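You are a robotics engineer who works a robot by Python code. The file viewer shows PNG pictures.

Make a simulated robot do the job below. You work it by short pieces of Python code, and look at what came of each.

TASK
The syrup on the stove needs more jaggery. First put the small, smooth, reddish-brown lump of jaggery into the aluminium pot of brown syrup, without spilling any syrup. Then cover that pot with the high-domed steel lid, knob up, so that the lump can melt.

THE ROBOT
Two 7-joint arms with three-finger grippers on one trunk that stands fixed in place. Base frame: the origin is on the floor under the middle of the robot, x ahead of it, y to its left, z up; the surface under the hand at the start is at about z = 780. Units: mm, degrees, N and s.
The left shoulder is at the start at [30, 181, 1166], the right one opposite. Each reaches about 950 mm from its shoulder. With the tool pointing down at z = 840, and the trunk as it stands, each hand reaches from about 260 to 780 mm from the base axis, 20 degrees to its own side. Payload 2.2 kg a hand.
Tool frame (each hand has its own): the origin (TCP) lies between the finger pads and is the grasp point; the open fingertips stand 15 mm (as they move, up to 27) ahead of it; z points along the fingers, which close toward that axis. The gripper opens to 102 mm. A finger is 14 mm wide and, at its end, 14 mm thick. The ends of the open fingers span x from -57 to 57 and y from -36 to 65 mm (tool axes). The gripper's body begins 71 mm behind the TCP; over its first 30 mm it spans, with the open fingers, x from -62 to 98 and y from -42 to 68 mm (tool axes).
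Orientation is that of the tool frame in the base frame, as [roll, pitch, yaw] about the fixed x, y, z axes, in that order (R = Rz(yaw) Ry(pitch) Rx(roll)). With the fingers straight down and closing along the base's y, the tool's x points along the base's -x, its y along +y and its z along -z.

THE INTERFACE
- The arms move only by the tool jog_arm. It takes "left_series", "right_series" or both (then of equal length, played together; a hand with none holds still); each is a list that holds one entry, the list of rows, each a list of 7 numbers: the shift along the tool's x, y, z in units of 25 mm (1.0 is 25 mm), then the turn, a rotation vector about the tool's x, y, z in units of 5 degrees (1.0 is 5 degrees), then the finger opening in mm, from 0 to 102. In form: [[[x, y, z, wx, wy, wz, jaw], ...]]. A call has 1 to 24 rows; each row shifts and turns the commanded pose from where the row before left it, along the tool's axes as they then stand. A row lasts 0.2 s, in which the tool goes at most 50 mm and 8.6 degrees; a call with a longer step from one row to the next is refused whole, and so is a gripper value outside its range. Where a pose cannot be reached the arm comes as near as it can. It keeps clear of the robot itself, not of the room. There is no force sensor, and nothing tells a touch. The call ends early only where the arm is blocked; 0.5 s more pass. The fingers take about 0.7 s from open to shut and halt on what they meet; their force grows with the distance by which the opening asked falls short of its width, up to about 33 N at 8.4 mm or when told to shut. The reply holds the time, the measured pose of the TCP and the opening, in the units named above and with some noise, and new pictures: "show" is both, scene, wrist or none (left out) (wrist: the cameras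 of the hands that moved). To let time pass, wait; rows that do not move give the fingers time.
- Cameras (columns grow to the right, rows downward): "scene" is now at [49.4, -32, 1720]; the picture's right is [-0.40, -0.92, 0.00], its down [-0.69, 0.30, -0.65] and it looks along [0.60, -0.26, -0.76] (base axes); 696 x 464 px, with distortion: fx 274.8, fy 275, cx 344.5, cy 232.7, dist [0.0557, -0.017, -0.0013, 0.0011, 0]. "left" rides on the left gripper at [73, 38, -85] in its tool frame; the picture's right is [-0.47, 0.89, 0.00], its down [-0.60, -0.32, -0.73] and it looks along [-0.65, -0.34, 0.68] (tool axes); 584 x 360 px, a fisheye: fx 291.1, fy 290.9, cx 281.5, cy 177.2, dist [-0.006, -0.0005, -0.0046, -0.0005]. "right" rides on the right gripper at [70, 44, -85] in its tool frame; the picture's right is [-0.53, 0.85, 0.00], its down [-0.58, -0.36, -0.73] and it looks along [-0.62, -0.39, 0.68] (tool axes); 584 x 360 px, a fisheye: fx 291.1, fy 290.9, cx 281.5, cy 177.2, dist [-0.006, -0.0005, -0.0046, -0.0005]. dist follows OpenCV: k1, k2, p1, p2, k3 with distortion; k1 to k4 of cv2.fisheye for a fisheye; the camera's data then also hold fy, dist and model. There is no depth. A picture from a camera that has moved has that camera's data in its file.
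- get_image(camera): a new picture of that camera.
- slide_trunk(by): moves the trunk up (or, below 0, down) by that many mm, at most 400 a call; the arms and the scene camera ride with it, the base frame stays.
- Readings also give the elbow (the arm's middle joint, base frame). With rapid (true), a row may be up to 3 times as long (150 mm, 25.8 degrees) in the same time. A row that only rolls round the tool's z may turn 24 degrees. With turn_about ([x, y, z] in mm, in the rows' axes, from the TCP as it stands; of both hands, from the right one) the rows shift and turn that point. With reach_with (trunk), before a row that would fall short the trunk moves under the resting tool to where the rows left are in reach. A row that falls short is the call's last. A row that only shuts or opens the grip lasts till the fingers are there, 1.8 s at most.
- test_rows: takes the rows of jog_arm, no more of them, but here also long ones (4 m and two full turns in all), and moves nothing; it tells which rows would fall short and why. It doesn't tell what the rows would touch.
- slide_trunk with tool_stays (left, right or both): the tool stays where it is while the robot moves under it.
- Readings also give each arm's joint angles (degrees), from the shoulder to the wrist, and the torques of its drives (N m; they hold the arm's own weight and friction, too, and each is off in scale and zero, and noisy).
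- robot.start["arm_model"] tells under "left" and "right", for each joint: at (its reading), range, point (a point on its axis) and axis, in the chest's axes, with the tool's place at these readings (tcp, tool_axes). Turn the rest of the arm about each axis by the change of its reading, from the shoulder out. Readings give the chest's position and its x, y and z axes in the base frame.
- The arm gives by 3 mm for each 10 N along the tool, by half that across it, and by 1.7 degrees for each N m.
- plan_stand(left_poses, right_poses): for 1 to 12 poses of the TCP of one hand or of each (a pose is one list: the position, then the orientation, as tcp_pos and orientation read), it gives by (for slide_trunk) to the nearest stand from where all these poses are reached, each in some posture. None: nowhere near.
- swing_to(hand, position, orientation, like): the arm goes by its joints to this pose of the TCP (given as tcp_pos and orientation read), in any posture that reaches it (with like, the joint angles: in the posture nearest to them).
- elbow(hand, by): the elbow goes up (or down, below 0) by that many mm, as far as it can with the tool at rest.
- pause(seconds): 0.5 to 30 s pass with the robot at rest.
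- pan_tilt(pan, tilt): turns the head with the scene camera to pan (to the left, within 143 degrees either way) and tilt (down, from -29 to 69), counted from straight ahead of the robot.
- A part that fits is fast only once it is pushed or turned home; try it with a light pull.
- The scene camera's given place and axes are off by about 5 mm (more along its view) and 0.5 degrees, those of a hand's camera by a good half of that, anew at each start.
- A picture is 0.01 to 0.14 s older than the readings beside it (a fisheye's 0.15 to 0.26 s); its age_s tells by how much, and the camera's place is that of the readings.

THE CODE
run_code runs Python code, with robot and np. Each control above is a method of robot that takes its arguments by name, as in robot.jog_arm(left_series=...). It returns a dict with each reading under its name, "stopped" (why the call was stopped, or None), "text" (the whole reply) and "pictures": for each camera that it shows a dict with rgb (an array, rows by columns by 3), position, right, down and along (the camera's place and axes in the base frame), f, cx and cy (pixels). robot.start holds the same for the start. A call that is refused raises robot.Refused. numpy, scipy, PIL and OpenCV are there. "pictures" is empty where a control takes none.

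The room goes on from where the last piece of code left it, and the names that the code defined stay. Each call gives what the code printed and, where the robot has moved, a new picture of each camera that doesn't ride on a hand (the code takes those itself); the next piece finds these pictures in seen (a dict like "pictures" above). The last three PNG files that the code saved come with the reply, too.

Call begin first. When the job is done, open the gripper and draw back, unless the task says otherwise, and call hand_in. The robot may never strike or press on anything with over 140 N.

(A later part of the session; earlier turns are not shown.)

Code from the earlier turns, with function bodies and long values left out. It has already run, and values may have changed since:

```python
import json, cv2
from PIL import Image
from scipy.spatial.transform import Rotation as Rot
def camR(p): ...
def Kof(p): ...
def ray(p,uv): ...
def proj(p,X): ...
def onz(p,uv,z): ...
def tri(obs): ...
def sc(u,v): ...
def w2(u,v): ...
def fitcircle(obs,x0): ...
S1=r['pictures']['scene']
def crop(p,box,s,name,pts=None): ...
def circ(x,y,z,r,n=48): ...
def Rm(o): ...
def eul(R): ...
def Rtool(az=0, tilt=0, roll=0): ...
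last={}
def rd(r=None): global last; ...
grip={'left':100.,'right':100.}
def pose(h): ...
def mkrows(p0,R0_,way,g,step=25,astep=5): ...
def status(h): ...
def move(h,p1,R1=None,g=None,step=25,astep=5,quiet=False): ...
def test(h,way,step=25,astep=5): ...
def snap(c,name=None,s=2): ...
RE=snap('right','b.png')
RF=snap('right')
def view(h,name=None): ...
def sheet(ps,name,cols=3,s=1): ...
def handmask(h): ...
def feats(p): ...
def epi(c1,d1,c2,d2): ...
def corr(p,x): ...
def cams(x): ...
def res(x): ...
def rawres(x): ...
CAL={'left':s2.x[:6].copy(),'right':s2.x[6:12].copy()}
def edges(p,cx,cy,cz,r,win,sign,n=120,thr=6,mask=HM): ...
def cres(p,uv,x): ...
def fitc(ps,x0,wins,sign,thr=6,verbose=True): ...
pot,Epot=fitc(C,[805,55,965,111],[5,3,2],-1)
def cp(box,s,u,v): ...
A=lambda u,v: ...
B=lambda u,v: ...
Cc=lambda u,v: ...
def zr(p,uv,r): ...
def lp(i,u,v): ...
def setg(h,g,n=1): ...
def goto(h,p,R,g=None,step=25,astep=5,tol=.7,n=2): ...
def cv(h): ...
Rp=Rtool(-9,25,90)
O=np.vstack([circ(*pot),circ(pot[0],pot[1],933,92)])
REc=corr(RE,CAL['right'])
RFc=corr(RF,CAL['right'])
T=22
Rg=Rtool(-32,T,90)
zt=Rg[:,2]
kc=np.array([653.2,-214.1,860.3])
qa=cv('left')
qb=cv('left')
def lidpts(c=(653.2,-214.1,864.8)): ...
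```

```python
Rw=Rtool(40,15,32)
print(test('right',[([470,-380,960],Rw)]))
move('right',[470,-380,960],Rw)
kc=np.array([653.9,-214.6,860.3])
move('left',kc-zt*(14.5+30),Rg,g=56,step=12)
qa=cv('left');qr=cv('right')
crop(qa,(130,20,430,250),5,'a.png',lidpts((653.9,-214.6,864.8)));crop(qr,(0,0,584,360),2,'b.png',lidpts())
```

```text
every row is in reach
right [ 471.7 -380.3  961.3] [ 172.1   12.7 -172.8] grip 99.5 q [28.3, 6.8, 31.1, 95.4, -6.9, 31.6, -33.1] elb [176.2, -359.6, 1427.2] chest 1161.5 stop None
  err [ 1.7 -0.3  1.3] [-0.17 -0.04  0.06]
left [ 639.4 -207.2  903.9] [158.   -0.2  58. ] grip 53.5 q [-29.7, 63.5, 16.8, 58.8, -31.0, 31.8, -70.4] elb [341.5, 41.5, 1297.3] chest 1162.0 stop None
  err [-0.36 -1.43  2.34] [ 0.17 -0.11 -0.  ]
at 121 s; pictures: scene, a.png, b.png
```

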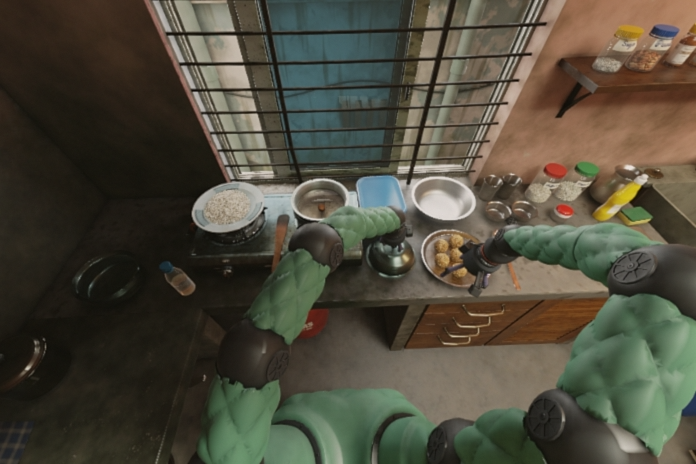

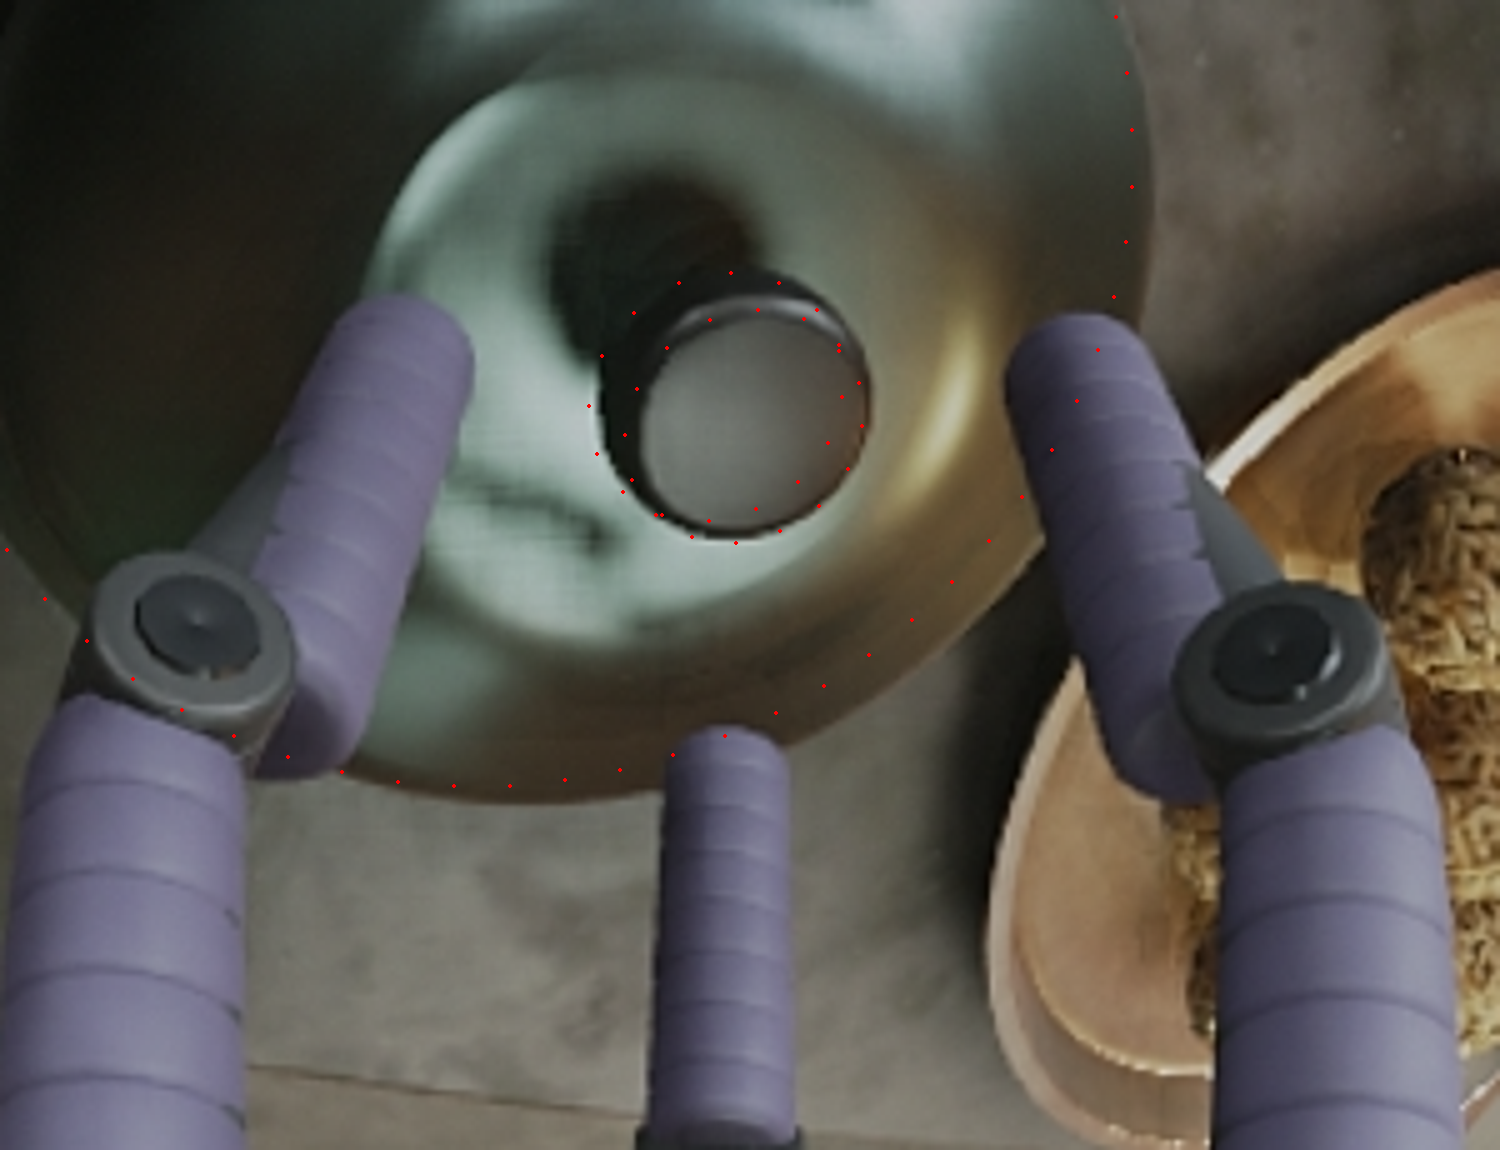

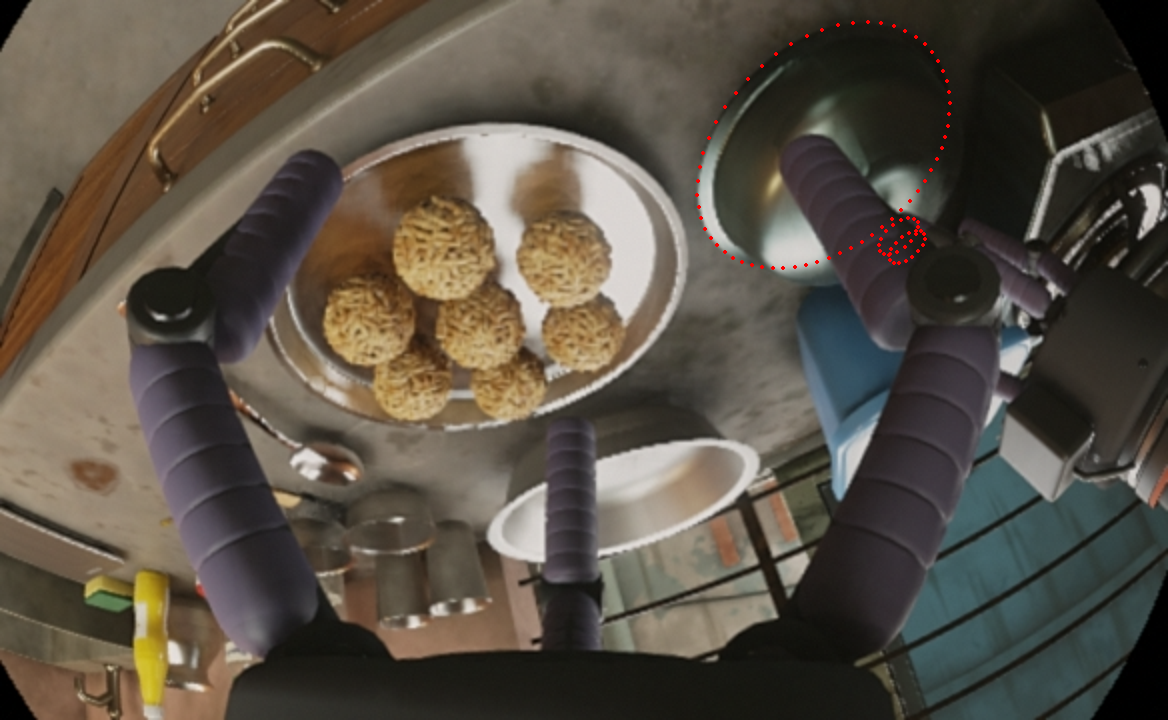

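```python
Rw=Rtool(40,20,-40)
print(test('right',[([480,-360,935],Rw)]))
move('right',[480,-360,935],Rw)
kc=np.array([654.2,-214.6,860.3])
move('left',kc-zt*(14.5+4),Rg,g=50,step=8)
qa=cv('left');qr=cv('right')
crop(qa,(130,50,430,280),5,'a.png',lidpts((654.2,-214.6,864.8)))
u,v=proj(qr,kc)[0].astype(int);crop(qr,(u-70,v-70,u+70,v+50),9,'b.png');crop(qr,(0,0,584,360),2,'c.png',lidpts())
```

```text
every row is in reach
right [ 478.6 -358.8  934.4] [-166.6   14.9  -98.3] grip 99.5 q [29.1, 8.8, 33.0, 96.5, 3.5, 24.7, -114.8] elb [188.4, -366.9, 1413.8] chest 1162.0 stop None
  err [-1.4  1.2 -0.6] [-0.32 -0.18 -0.12]
left [ 646.9 -210.8  877.6] [158.1   0.   57.9] grip 47.5 q [-28.9, 68.0, 15.8, 55.2, -30.7, 31.7, -71.4] elb [346.5, 33.0, 1273.9] chest 1162.0 stop None
  err [-1.42  0.13  0.15] [ 0.05  0.08 -0.1 ]
at 128 s; pictures: scene, a.png, b.png, c.png
```

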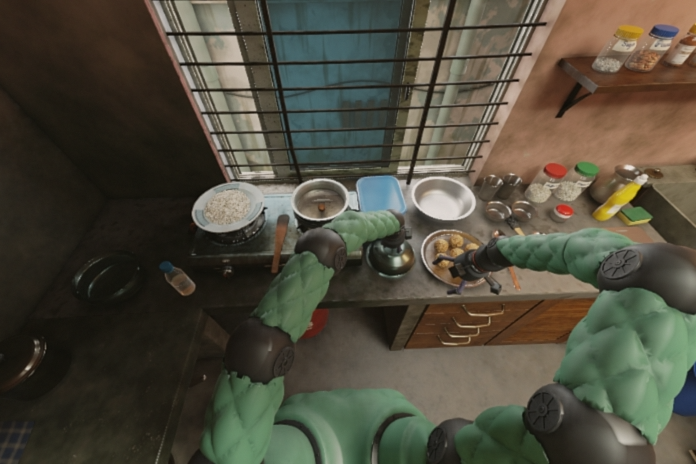

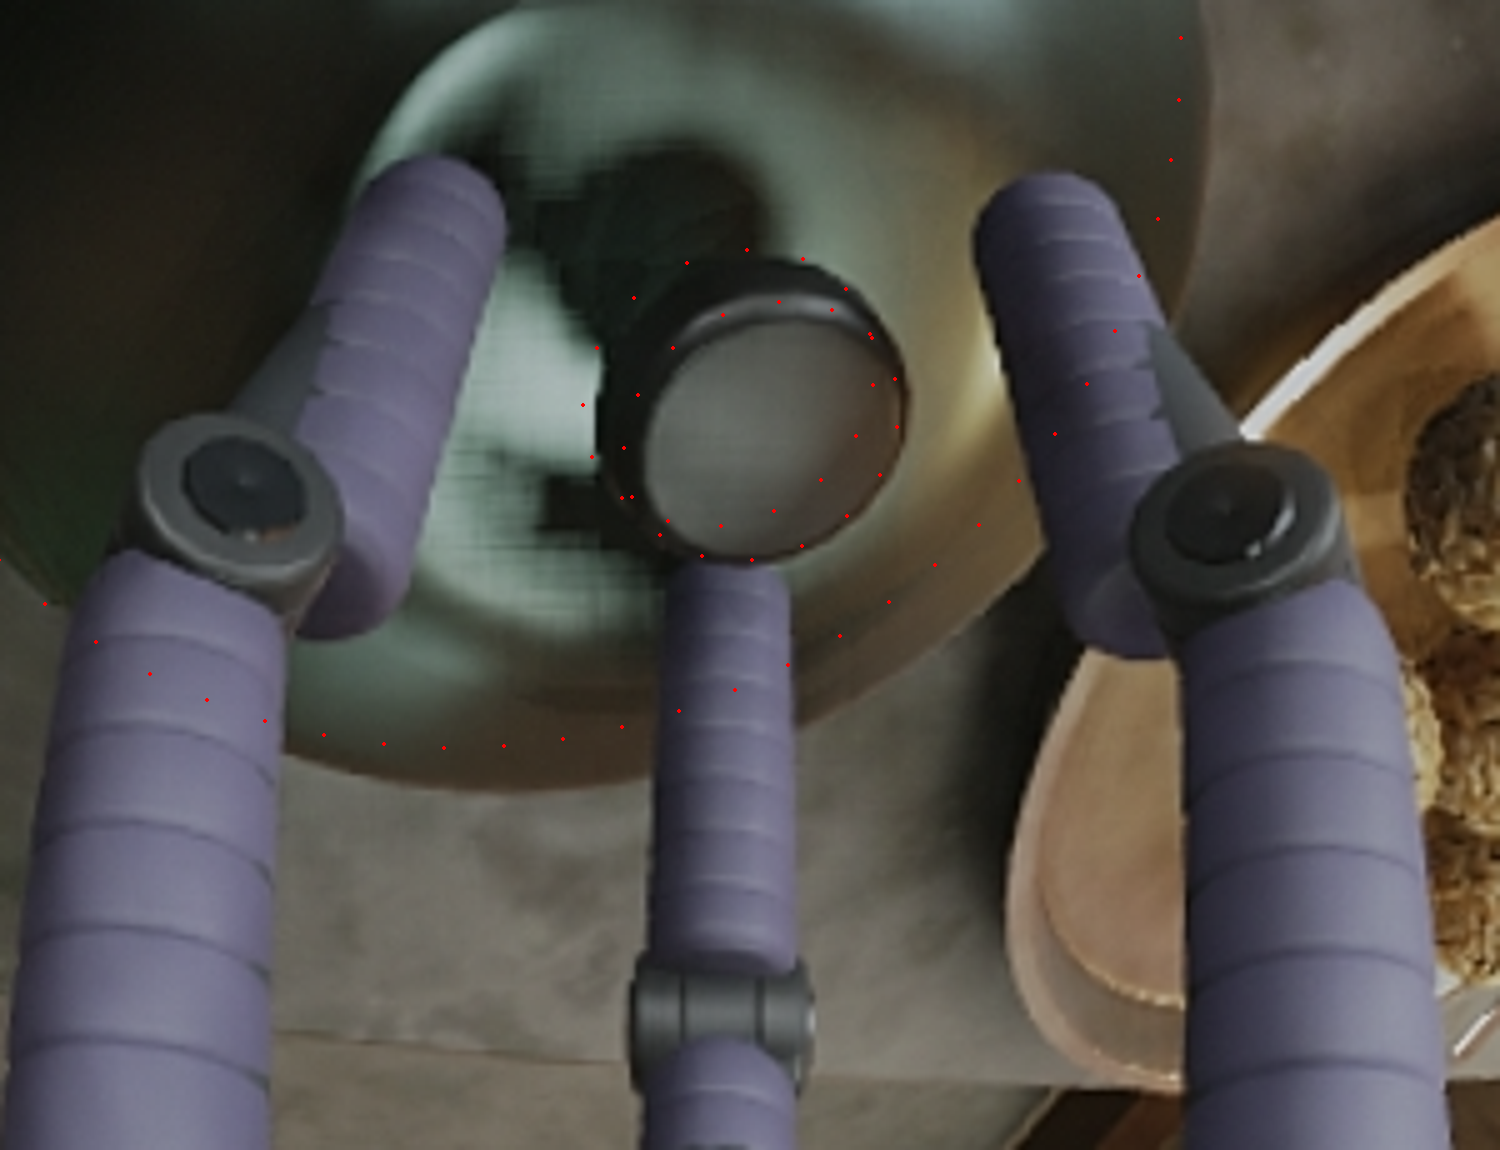

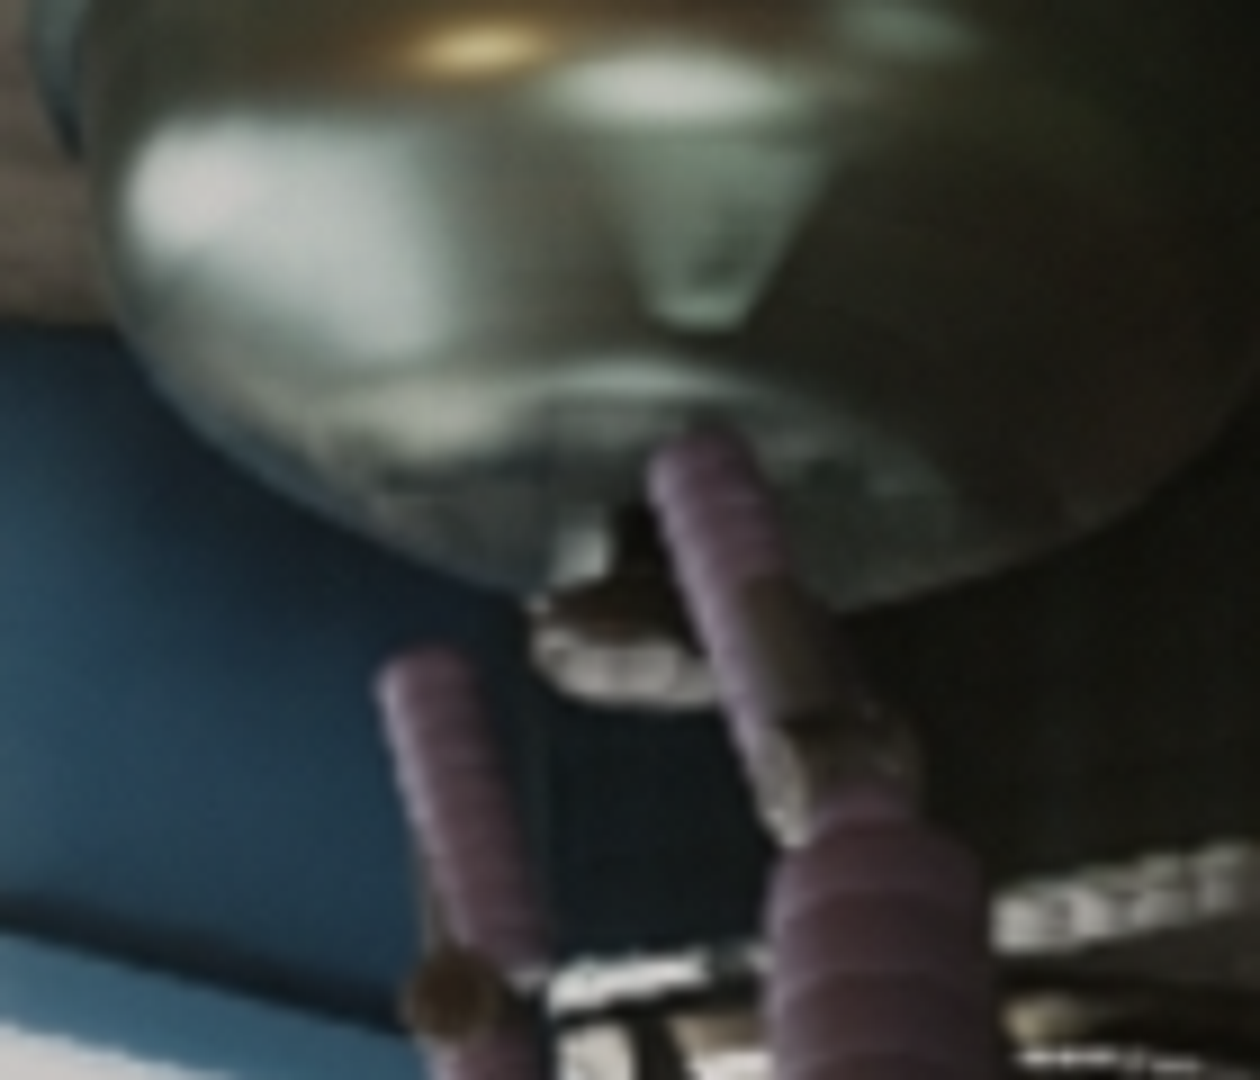

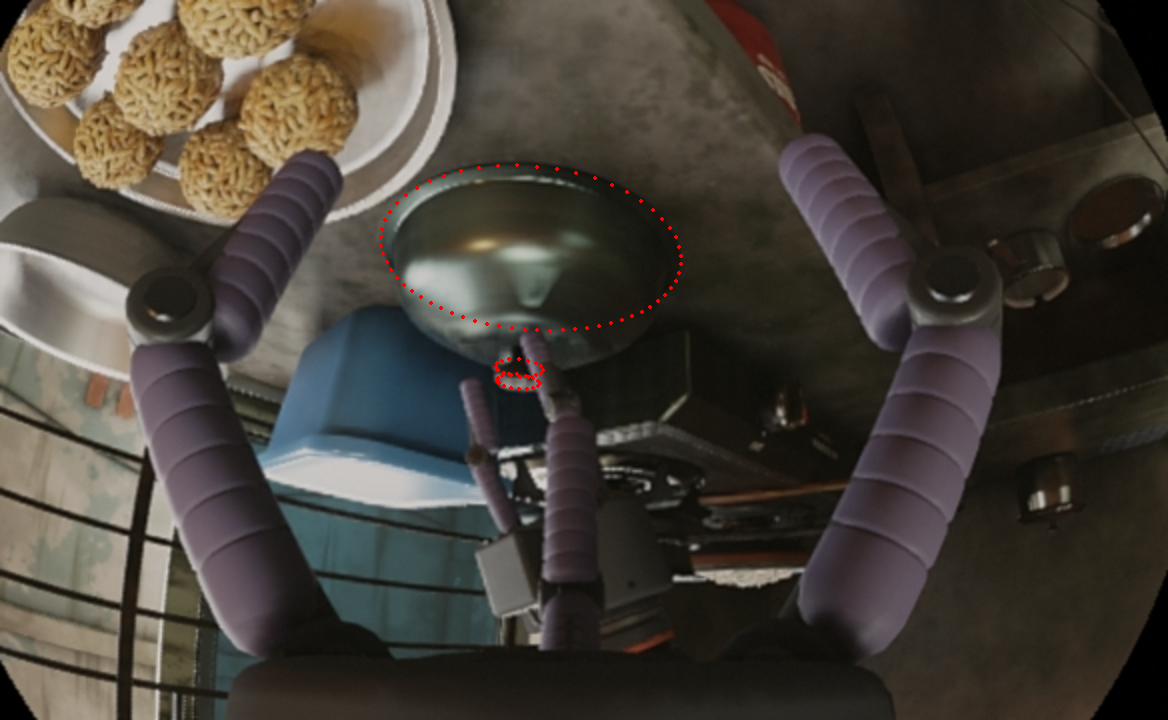

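```python
kc=np.array([654.5,-214.9,860.3])
move('left',kc-zt*14.3,Rg,step=4)
setg('left',38)
qa0=cv('left'); status('left')
setg('left',30); setg('left',24); setg('left',15,2)
qa=cv('left');qr=cv('right'); status('left')
print(last['left_joint torques'])
a=crop(qa0,(130,50,430,280),3,'a.png');b=crop(qa,(130,50,430,280),3,'a.png');Image.fromarray(np.hstack([a,b])).save('a.png')
u,v=proj(qr,kc)[0].astype(int);crop(qr,(u-90,v-120,u+90,v+40),7,'b.png',lidpts()[32:])
```

```text
left [ 650.8 -210.   878.3] [158.    0.   58.1] grip 47.5 q [-28.8, 69.1, 15.1, 54.1, -30.0, 32.3, -72.3] elb [346.8, 33.8, 1268.6] chest 1162.0 stop None
  err [0.84 2.06 4.74] [-0.  -0.   0.1]
grip 35.7
left [ 651.8 -211.7  877.3] [158.    0.1  58. ] grip 35.7 q [-28.7, 69.1, 15.1, 54.1, -30.0, 32.3, -72.3] elb [350.4, 31.3, 1269.0] chest 1161.9 stop None
grip 27.9
grip 26.9
grip 26.4
left [ 651.8 -211.1  876.9] [157.6   0.   58.2] grip 26.4 q [-28.7, 68.9, 15.4, 54.2, -30.5, 31.7, -71.8] elb [350.7, 35.9, 1269.6] chest 1161.9 stop None
[-5.27, -20.68, -11.5, -4.68, -0.12, -0.2, -0.14]
at 134 s; pictures: scene, a.png, b.png
```

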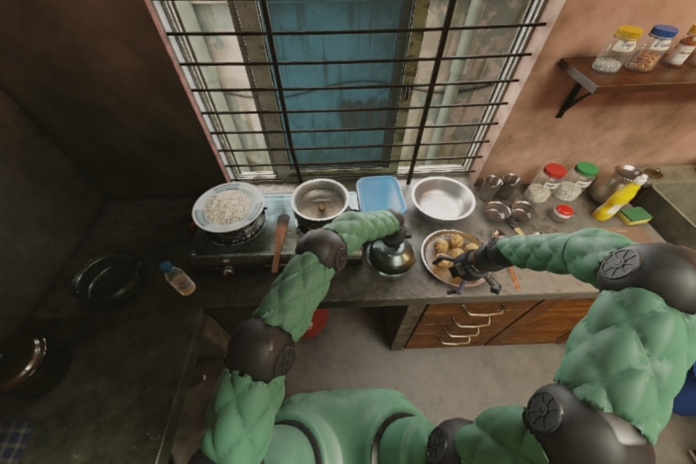

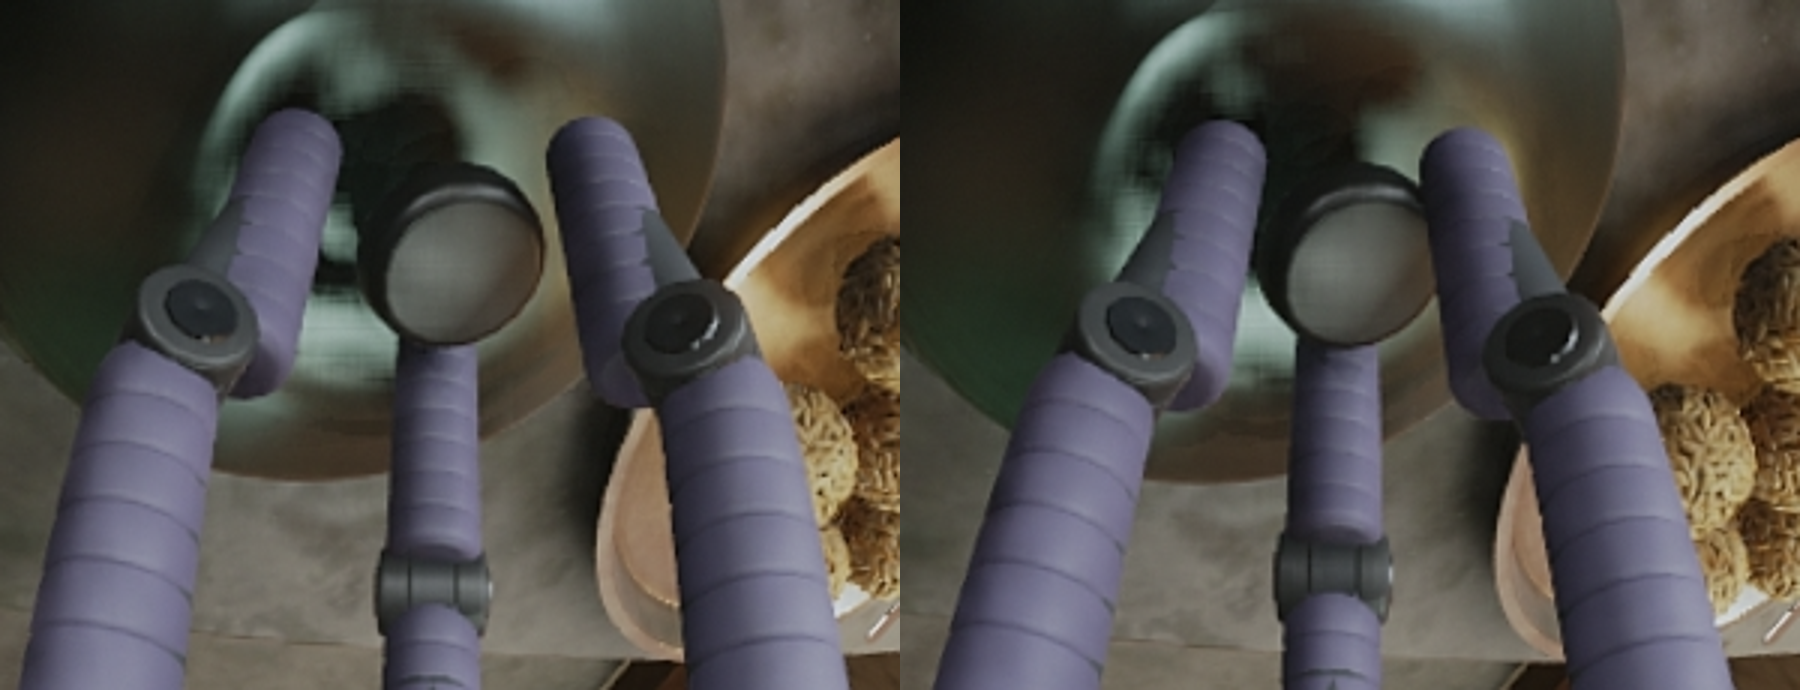

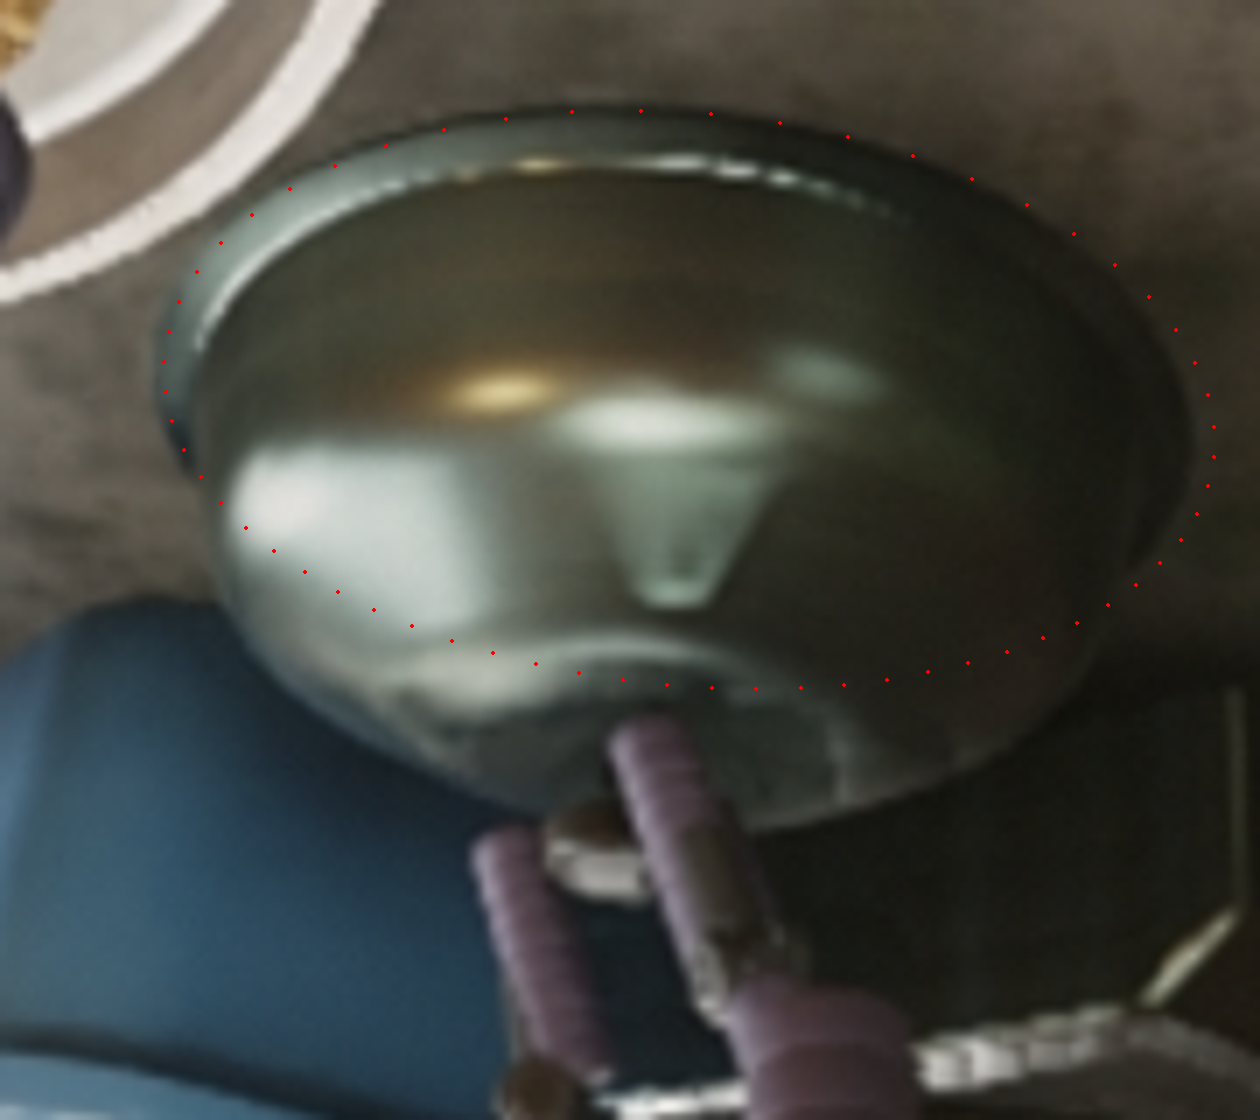

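```python
def shift(h,d,step=5,rv=None,about=None,quiet=False):
    # relative move in base axes of the commanded pose
    p,R=pose(h); R1=R if rv is None else Rot.from_rotvec(np.radians(rv)).as_matrix()@R
    p1=p+np.array(d,float)
    if about is not None and rv is not None: p1=p1+(about+R1@R.T@(p-about))-p
    rows=mkrows(p,R,[(p1,R1)],grip[h],step,1.5)
    for i in range(0,len(rows),24):
        r=rd(robot.jog_arm(**{h+'_series':[rows[i:i+24]]}))
        if r['stopped']: print('STOP',r['stopped']);break
    if not quiet: status(h); print('  tq',last[h+'_joint torques'])
G0=(qa,qr,pose('left'))
shift('left',[-2,1,18],step=3)
qa=cv('left');qr=cv('right'); status('left')
a=crop(G0[0],(100,20,430,280),3,'a.png');b=crop(qa,(100,20,430,280),3,'a.png');Image.fromarray(np.hstack([a,b])).save('a.png')
dp=pose('left')[0]-G0[2][0]
crop(qr,(u-90,v-120,u+90,v+50),7,'b.png',lidpts(np.array([654.5,-214.9,864.8])+dp)[32:])
```

```text
left [ 649.1 -210.7  891.9] [157.8   0.   58.1] grip 25.1 q [-29.3, 66.9, 15.6, 55.6, -30.3, 32.5, -71.6] elb [347.5, 33.3, 1280.0] chest 1162.0 stop None
  tq [-8.85, -27.56, -16.44, -7.05, -0.09, -0.89, -0.05]
left [ 649.1 -210.7  891.9] [157.8   0.   58.1] grip 25.1 q [-29.3, 66.8, 15.6, 55.6, -30.3, 32.5, -71.6] elb [347.5, 33.3, 1280.0] chest 1162.0 stop None
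at 137 s; pictures: scene, a.png, b.png
```

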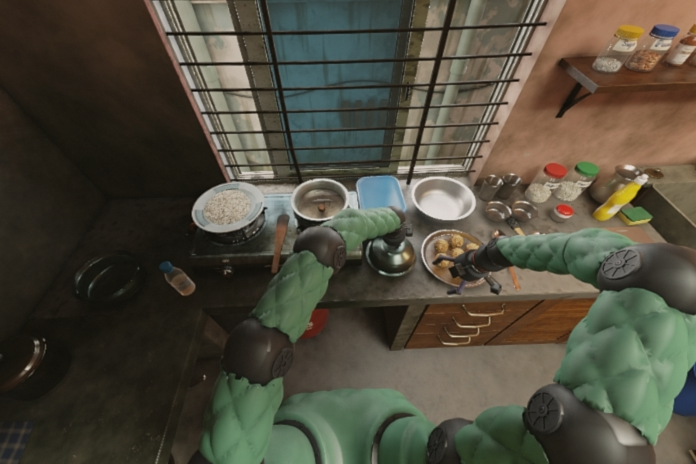

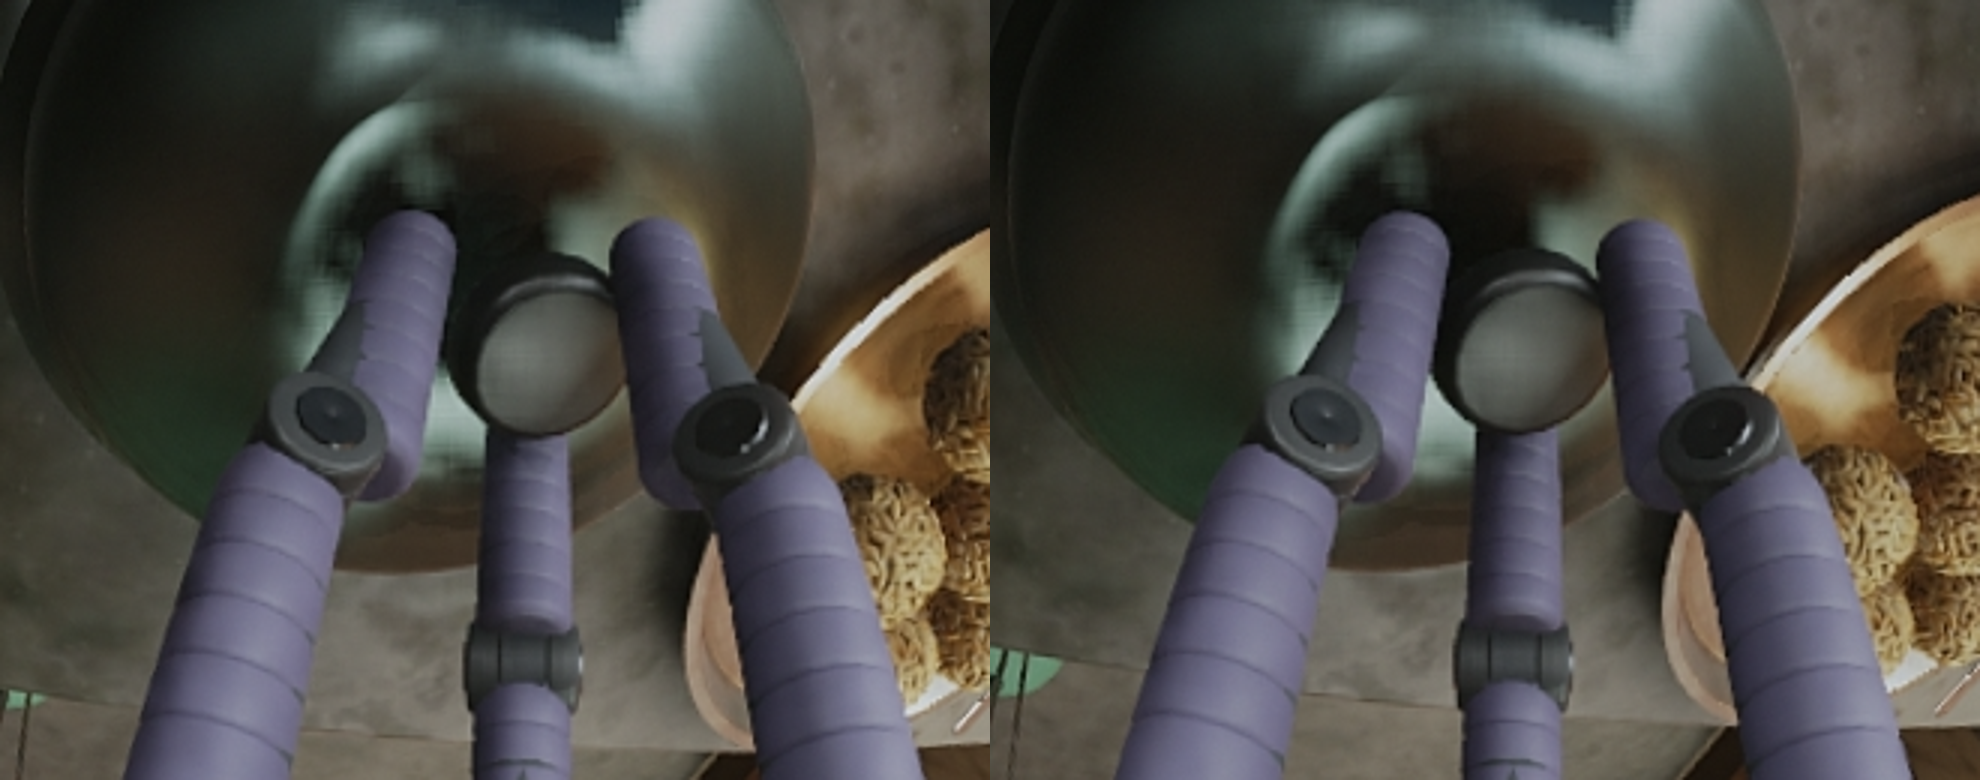

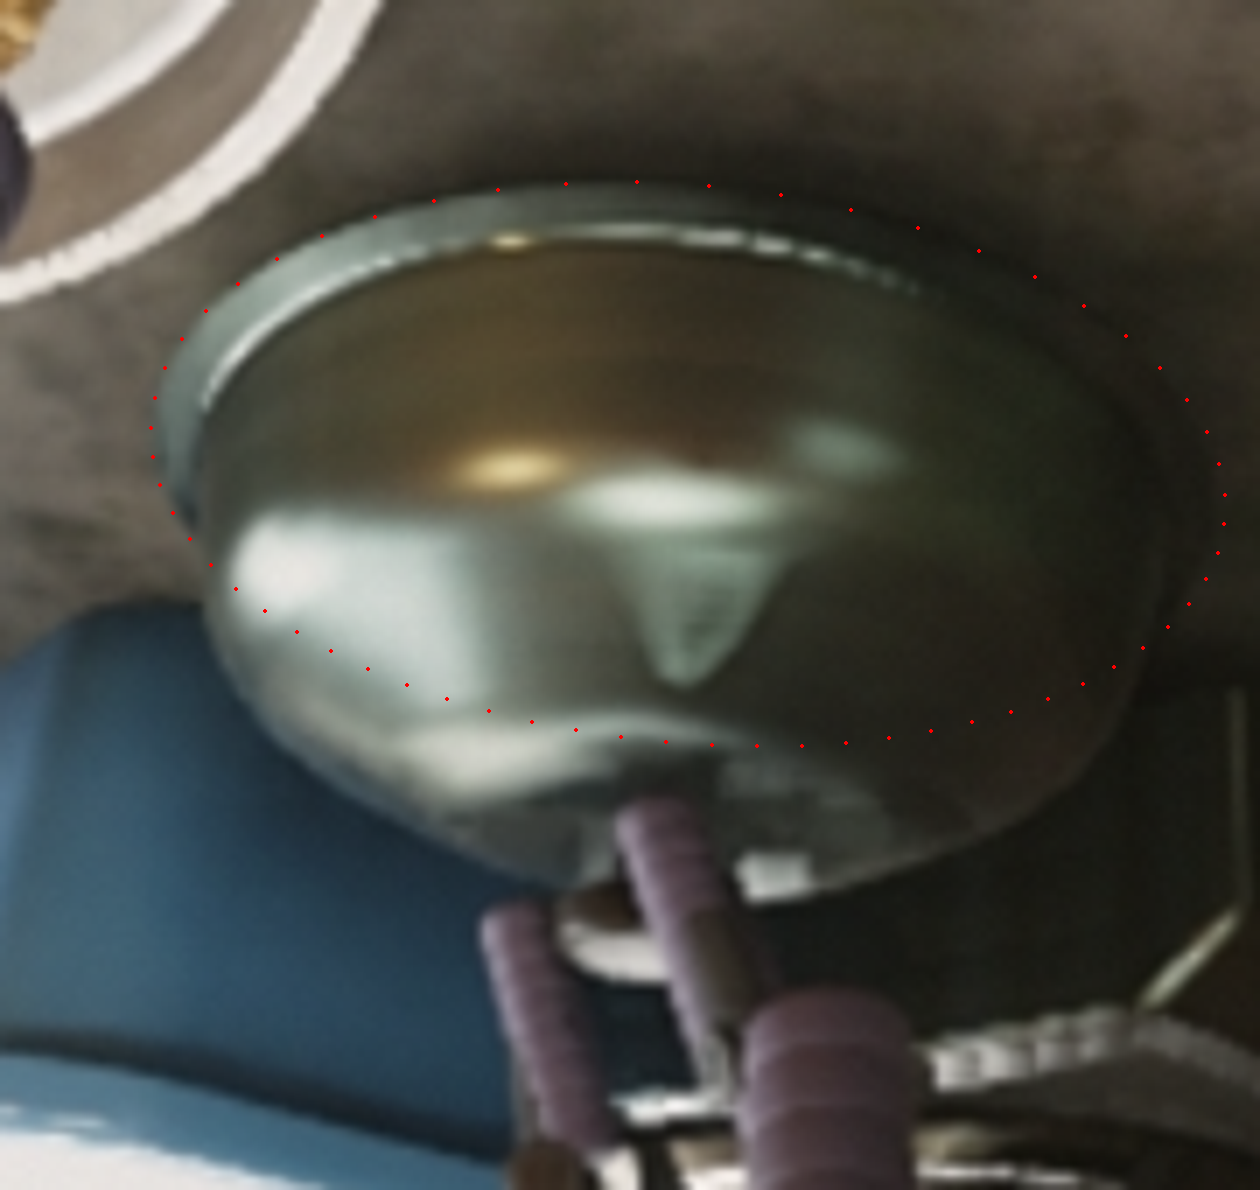

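```python
G1=(qa,qr,pose('left'))
for i in range(3):
    rd(robot.pause(seconds=3)); print(last['left_grip_width'],last['left_tcp_pos'])
shift('left',[-30,6,8],step=8)
shift('left',[15,-3,0],step=8)
qa=cv('left');qr=cv('right'); status('left')
a=crop(G1[0],(200,70,360,200),6,'a.png');b=crop(qa,(200,70,360,200),6,'a.png');Image.fromarray(np.hstack([a,b])).save('a.png')
def flow(a,b,box):
    f=lambda p:cv2.cvtColor(p['rgb'],cv2.COLOR_RGB2GRAY)[box[1]:box[3],box[0]:box[2]].astype(np.float32)
    w=np.eye(2,3,dtype=np.float32); cc,w=cv2.findTransformECC(f(a),f(b),w,cv2.MOTION_TRANSLATION); return cc,w[:,2]
print(flow(G1[0],qa,(250,100,305,168)),flow(G0[0],G1[0],(250,100,305,168)))
```

```text
25.1 [649.1, -210.7, 891.9]
25.1 [649.1, -210.7, 891.9]
25.1 [649.1, -210.7, 891.9]
left [ 619.8 -204.9  900.7] [157.8   0.   58.1] grip 25.1 q [-30.3, 61.2, 18.4, 63.5, -34.9, 28.6, -65.3] elb [339.2, 43.8, 1312.4] chest 1167.1 stop None
  tq [-7.6, -25.69, -16.82, -6.49, 0.0, -0.71, -0.02]
left [ 634.4 -205.9  899.2] [157.8   0.   58.1] grip 25.1 q [-29.8, 63.9, 16.2, 60.5, -32.6, 30.4, -68.4] elb [342.5, 40.7, 1300.5] chest 1167.1 stop None
  tq [-7.53, -26.07, -16.38, -7.62, -0.17, -0.75, -0.15]
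left [ 635.2 -206.8  899.5] [157.8   0.   58.1] grip 25.1 q [-29.7, 64.0, 16.2, 60.4, -32.6, 30.4, -68.5] elb [342.5, 40.7, 1300.5] chest 1167.1 stop None
(0.9853641060787277, array([-0.19, -0.12], dtype=float32)) (0.9456325543332925, array([-2.29, -0.9 ], dtype=float32))
at 150 s; pictures: scene, a.png
```

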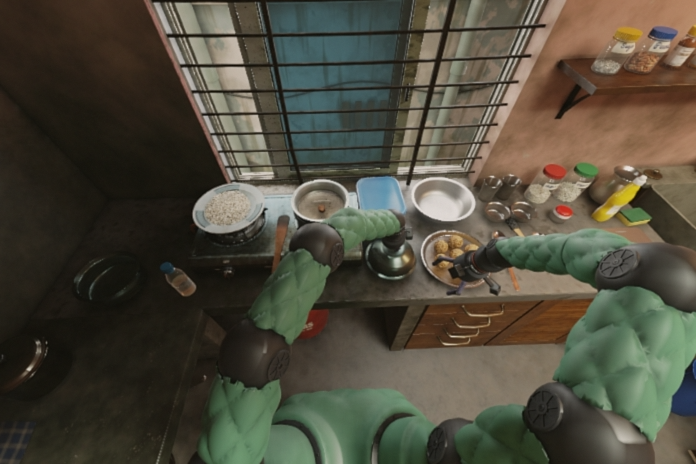

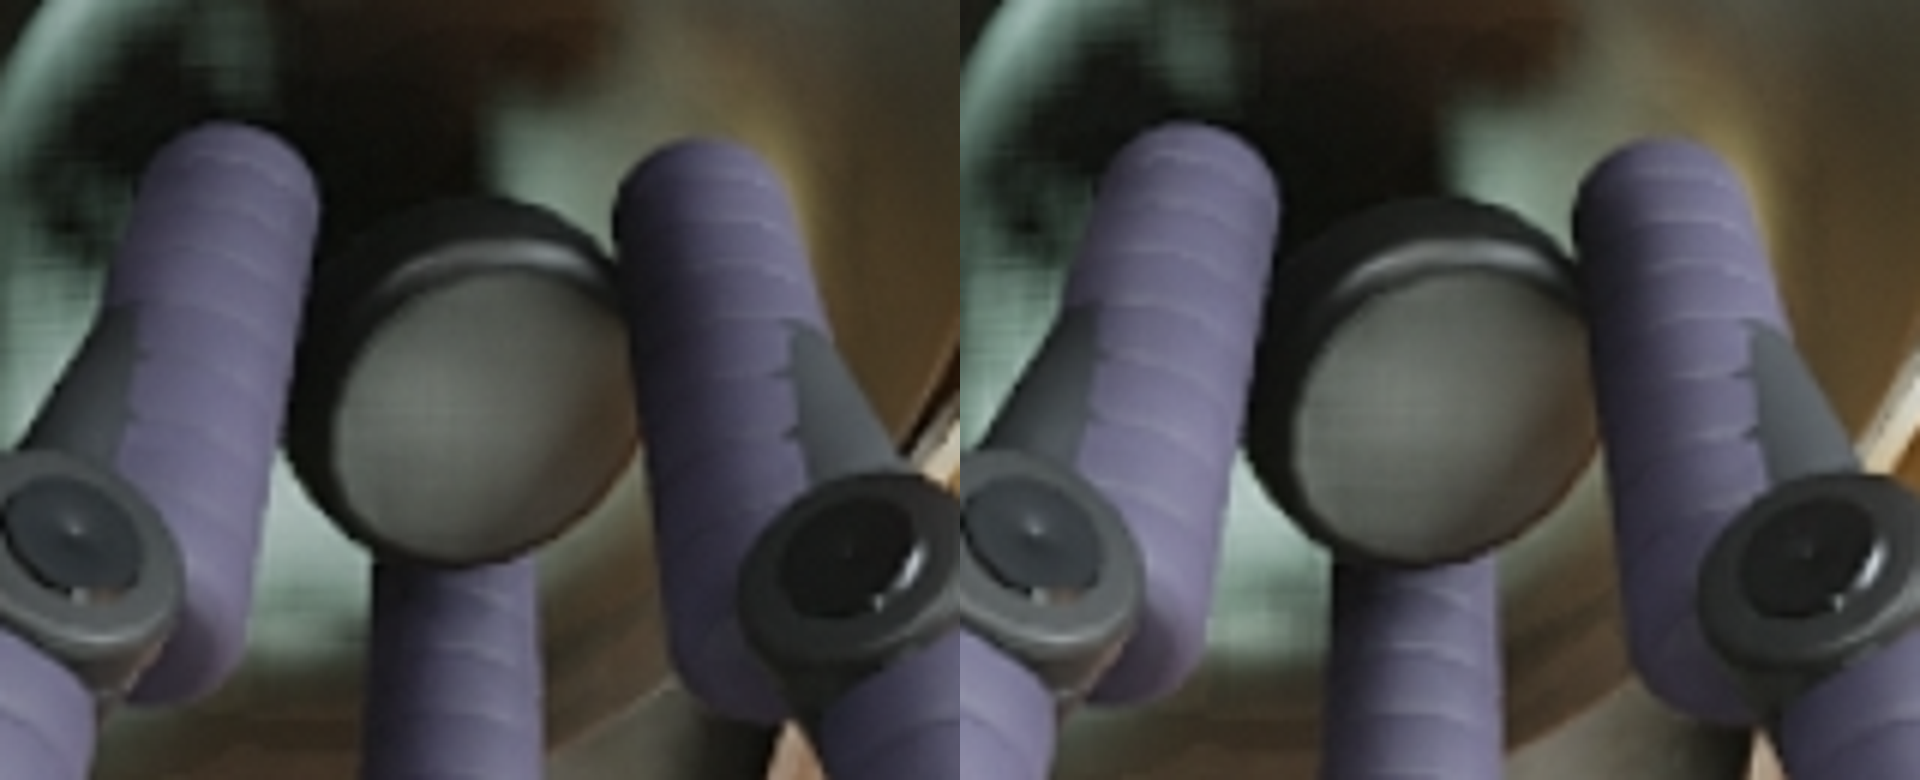

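```python
move('right',[440,-395,960],Rw)
move('left',[608,-200,905],Rg,step=8)
move('left',[608,-200,1010],Rg,step=12)
q1=cv('right');P1=pose('left')
move('left',[608,-200,1115],Rg,step=12)
q2=cv('right');P2=pose('left');qa=cv('left')
print(flow(G1[0],qa,(250,100,305,168)))
# lid in the tool frame, as when grasped
pG,RG_=G1[2]; cG=np.array([654.5,-214.9,782.0])+pG-G0[2][0]
lid_t=(RG_.T@(cG-pG),RG_.T@np.array([0,0,1.]))
def ring(c,n,r,dz=0,N=60):
    n=n/np.linalg.norm(n); a=np.cross(n,[0,1,0]);a/=np.linalg.norm(a);b=np.cross(n,a);t=np.linspace(0,2*np.pi,N,endpoint=False)
    return c+dz*n+r*(np.outer(np.cos(t),a)+np.outer(np.sin(t),b))
def lidnow(P): return P[0]+P[1]@lid_t[0],P[1]@lid_t[1]
crop(q1,(0,0,584,360),2,'a.png',ring(*lidnow(P1),100.2));crop(q2,(0,0,584,360),2,'b.png',ring(*lidnow(P2),100.2))
```

```text
right [ 440.6 -395.1  959.7] [-167.    15.2  -98. ] grip 99.5 q [34.9, 3.8, 31.9, 99.4, 6.7, 28.8, -123.3] elb [154.2, -370.8, 1436.1] chest 1167.1 stop None
  err [ 0.6 -0.1 -0.3] [0.03 0.16 0.28]
left [ 606.5 -200.5  905. ] [158.4   0.1  58.1] grip 25.1 q [-30.7, 58.5, 19.6, 66.0, -35.5, 28.1, -64.0] elb [332.5, 44.4, 1322.6] chest 1167.1 stop None
  err [-1.5 -0.5  0. ] [0.13 0.39 0.1 ]
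left [ 607.5 -201.2 1010.2] [158.1  -0.1  58.1] grip 25.1 q [-33.7, 50.8, 15.8, 68.8, -29.0, 36.4, -69.3] elb [306.7, 60.3, 1379.2] chest 1167.1 stop None
  err [-0.5 -1.2  0.2] [0.14 0.03 0.1 ]
left [ 608.5 -198.8 1114.7] [157.9  -0.1  58. ] grip 25.1 q [-36.3, 46.2, 10.9, 66.9, -23.7, 47.5, -74.2] elb [284.1, 76.1, 1418.6] chest 1167.1 stop None
  err [ 0.5  1.2 -0.3] [ 0.03 -0.14 -0.  ]
(0.9613164183825709, array([-0.08, -0.22], dtype=float32))
at 159 s; pictures: scene, a.png, b.png
```

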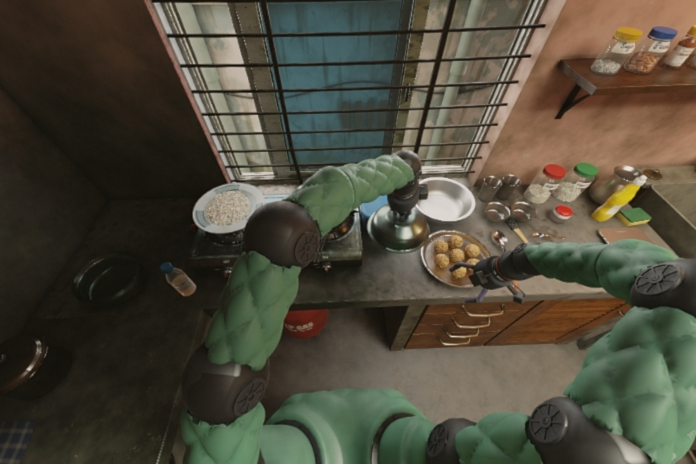

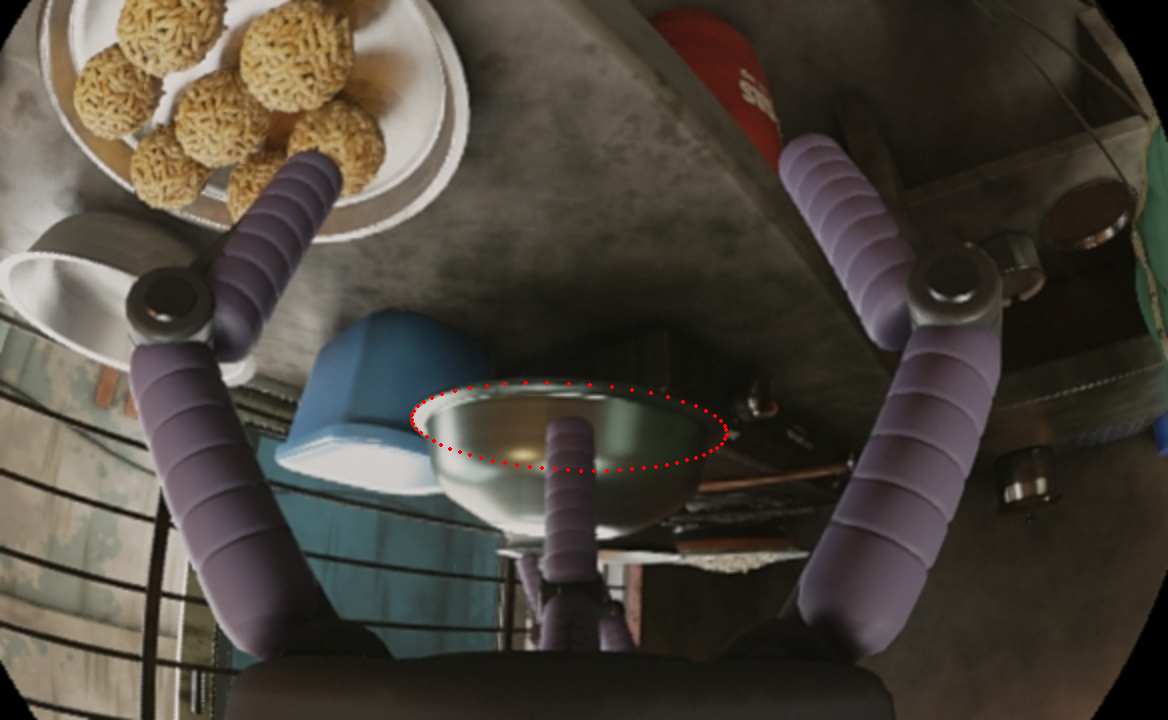

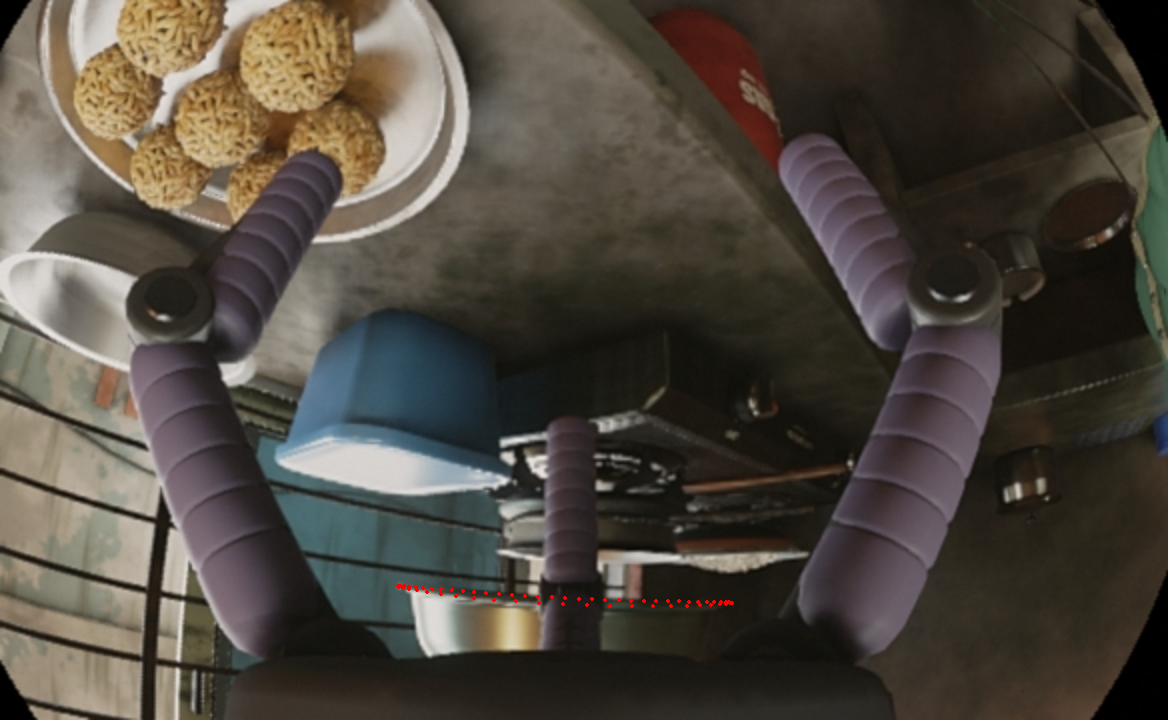

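```python
Rf=Rtool(-9,T,90)
def tcp_for(c,R): return np.array(c)-R@lid_t[0]
tgt=tcp_for([pot[0],pot[1],1012],Rf); print(tgt, Rf@lid_t[1])
print(test('left',[([690,-60,1120],Rtool(-20,T,90)),(tgt+[0,0,8],Rf),(tgt+[0,0,-50],Rf)]))
move('left',[690,-60,1120],Rtool(-20,T,90),step=14,astep=2.5)
move('left',tgt,Rf,step=12,astep=2.5)
Rw2=Rtool(60,20,-32)
print(test('right',[([470,-380,1120],Rw2),([684,-160,1120],Rw2)]))
qa=cv('left');print(flow(G1[0],qa,(250,100,305,168)))
crop(qa,(0,0,584,360),2,'a.png',np.vstack([circ(*pot),ring(*lidnow(pose('left')),100.2)]))
```

```text
[ 801.88   59.09 1106.91] [ 0. -0.  1.]
every row is in reach
left [ 690.3  -62.5 1120.8] [157.7   0.   69.9] grip 25.1 q [-24.0, 45.0, 8.8, 64.0, -25.1, 49.5, -75.6] elb [310.7, 135.5, 1410.1] chest 1167.1 stop None
  err [ 0.3 -2.5  0.8] [-0.1  -0.28 -0.1 ]
left [ 802.8   60.  1106.8] [157.7  -0.3  80.7] grip 25.1 q [-12.7, 64.8, -2.1, 37.3, -22.5, 62.6, -83.1] elb [376.1, 155.6, 1320.3] chest 1166.6 stop None
  err [ 0.92  0.91 -0.11] [ 0.25 -0.34 -0.3 ]
every row is in reach
(0.5111606602524559, array([-1.16, -1.83], dtype=float32))
at 166 s; pictures: scene, a.png
```

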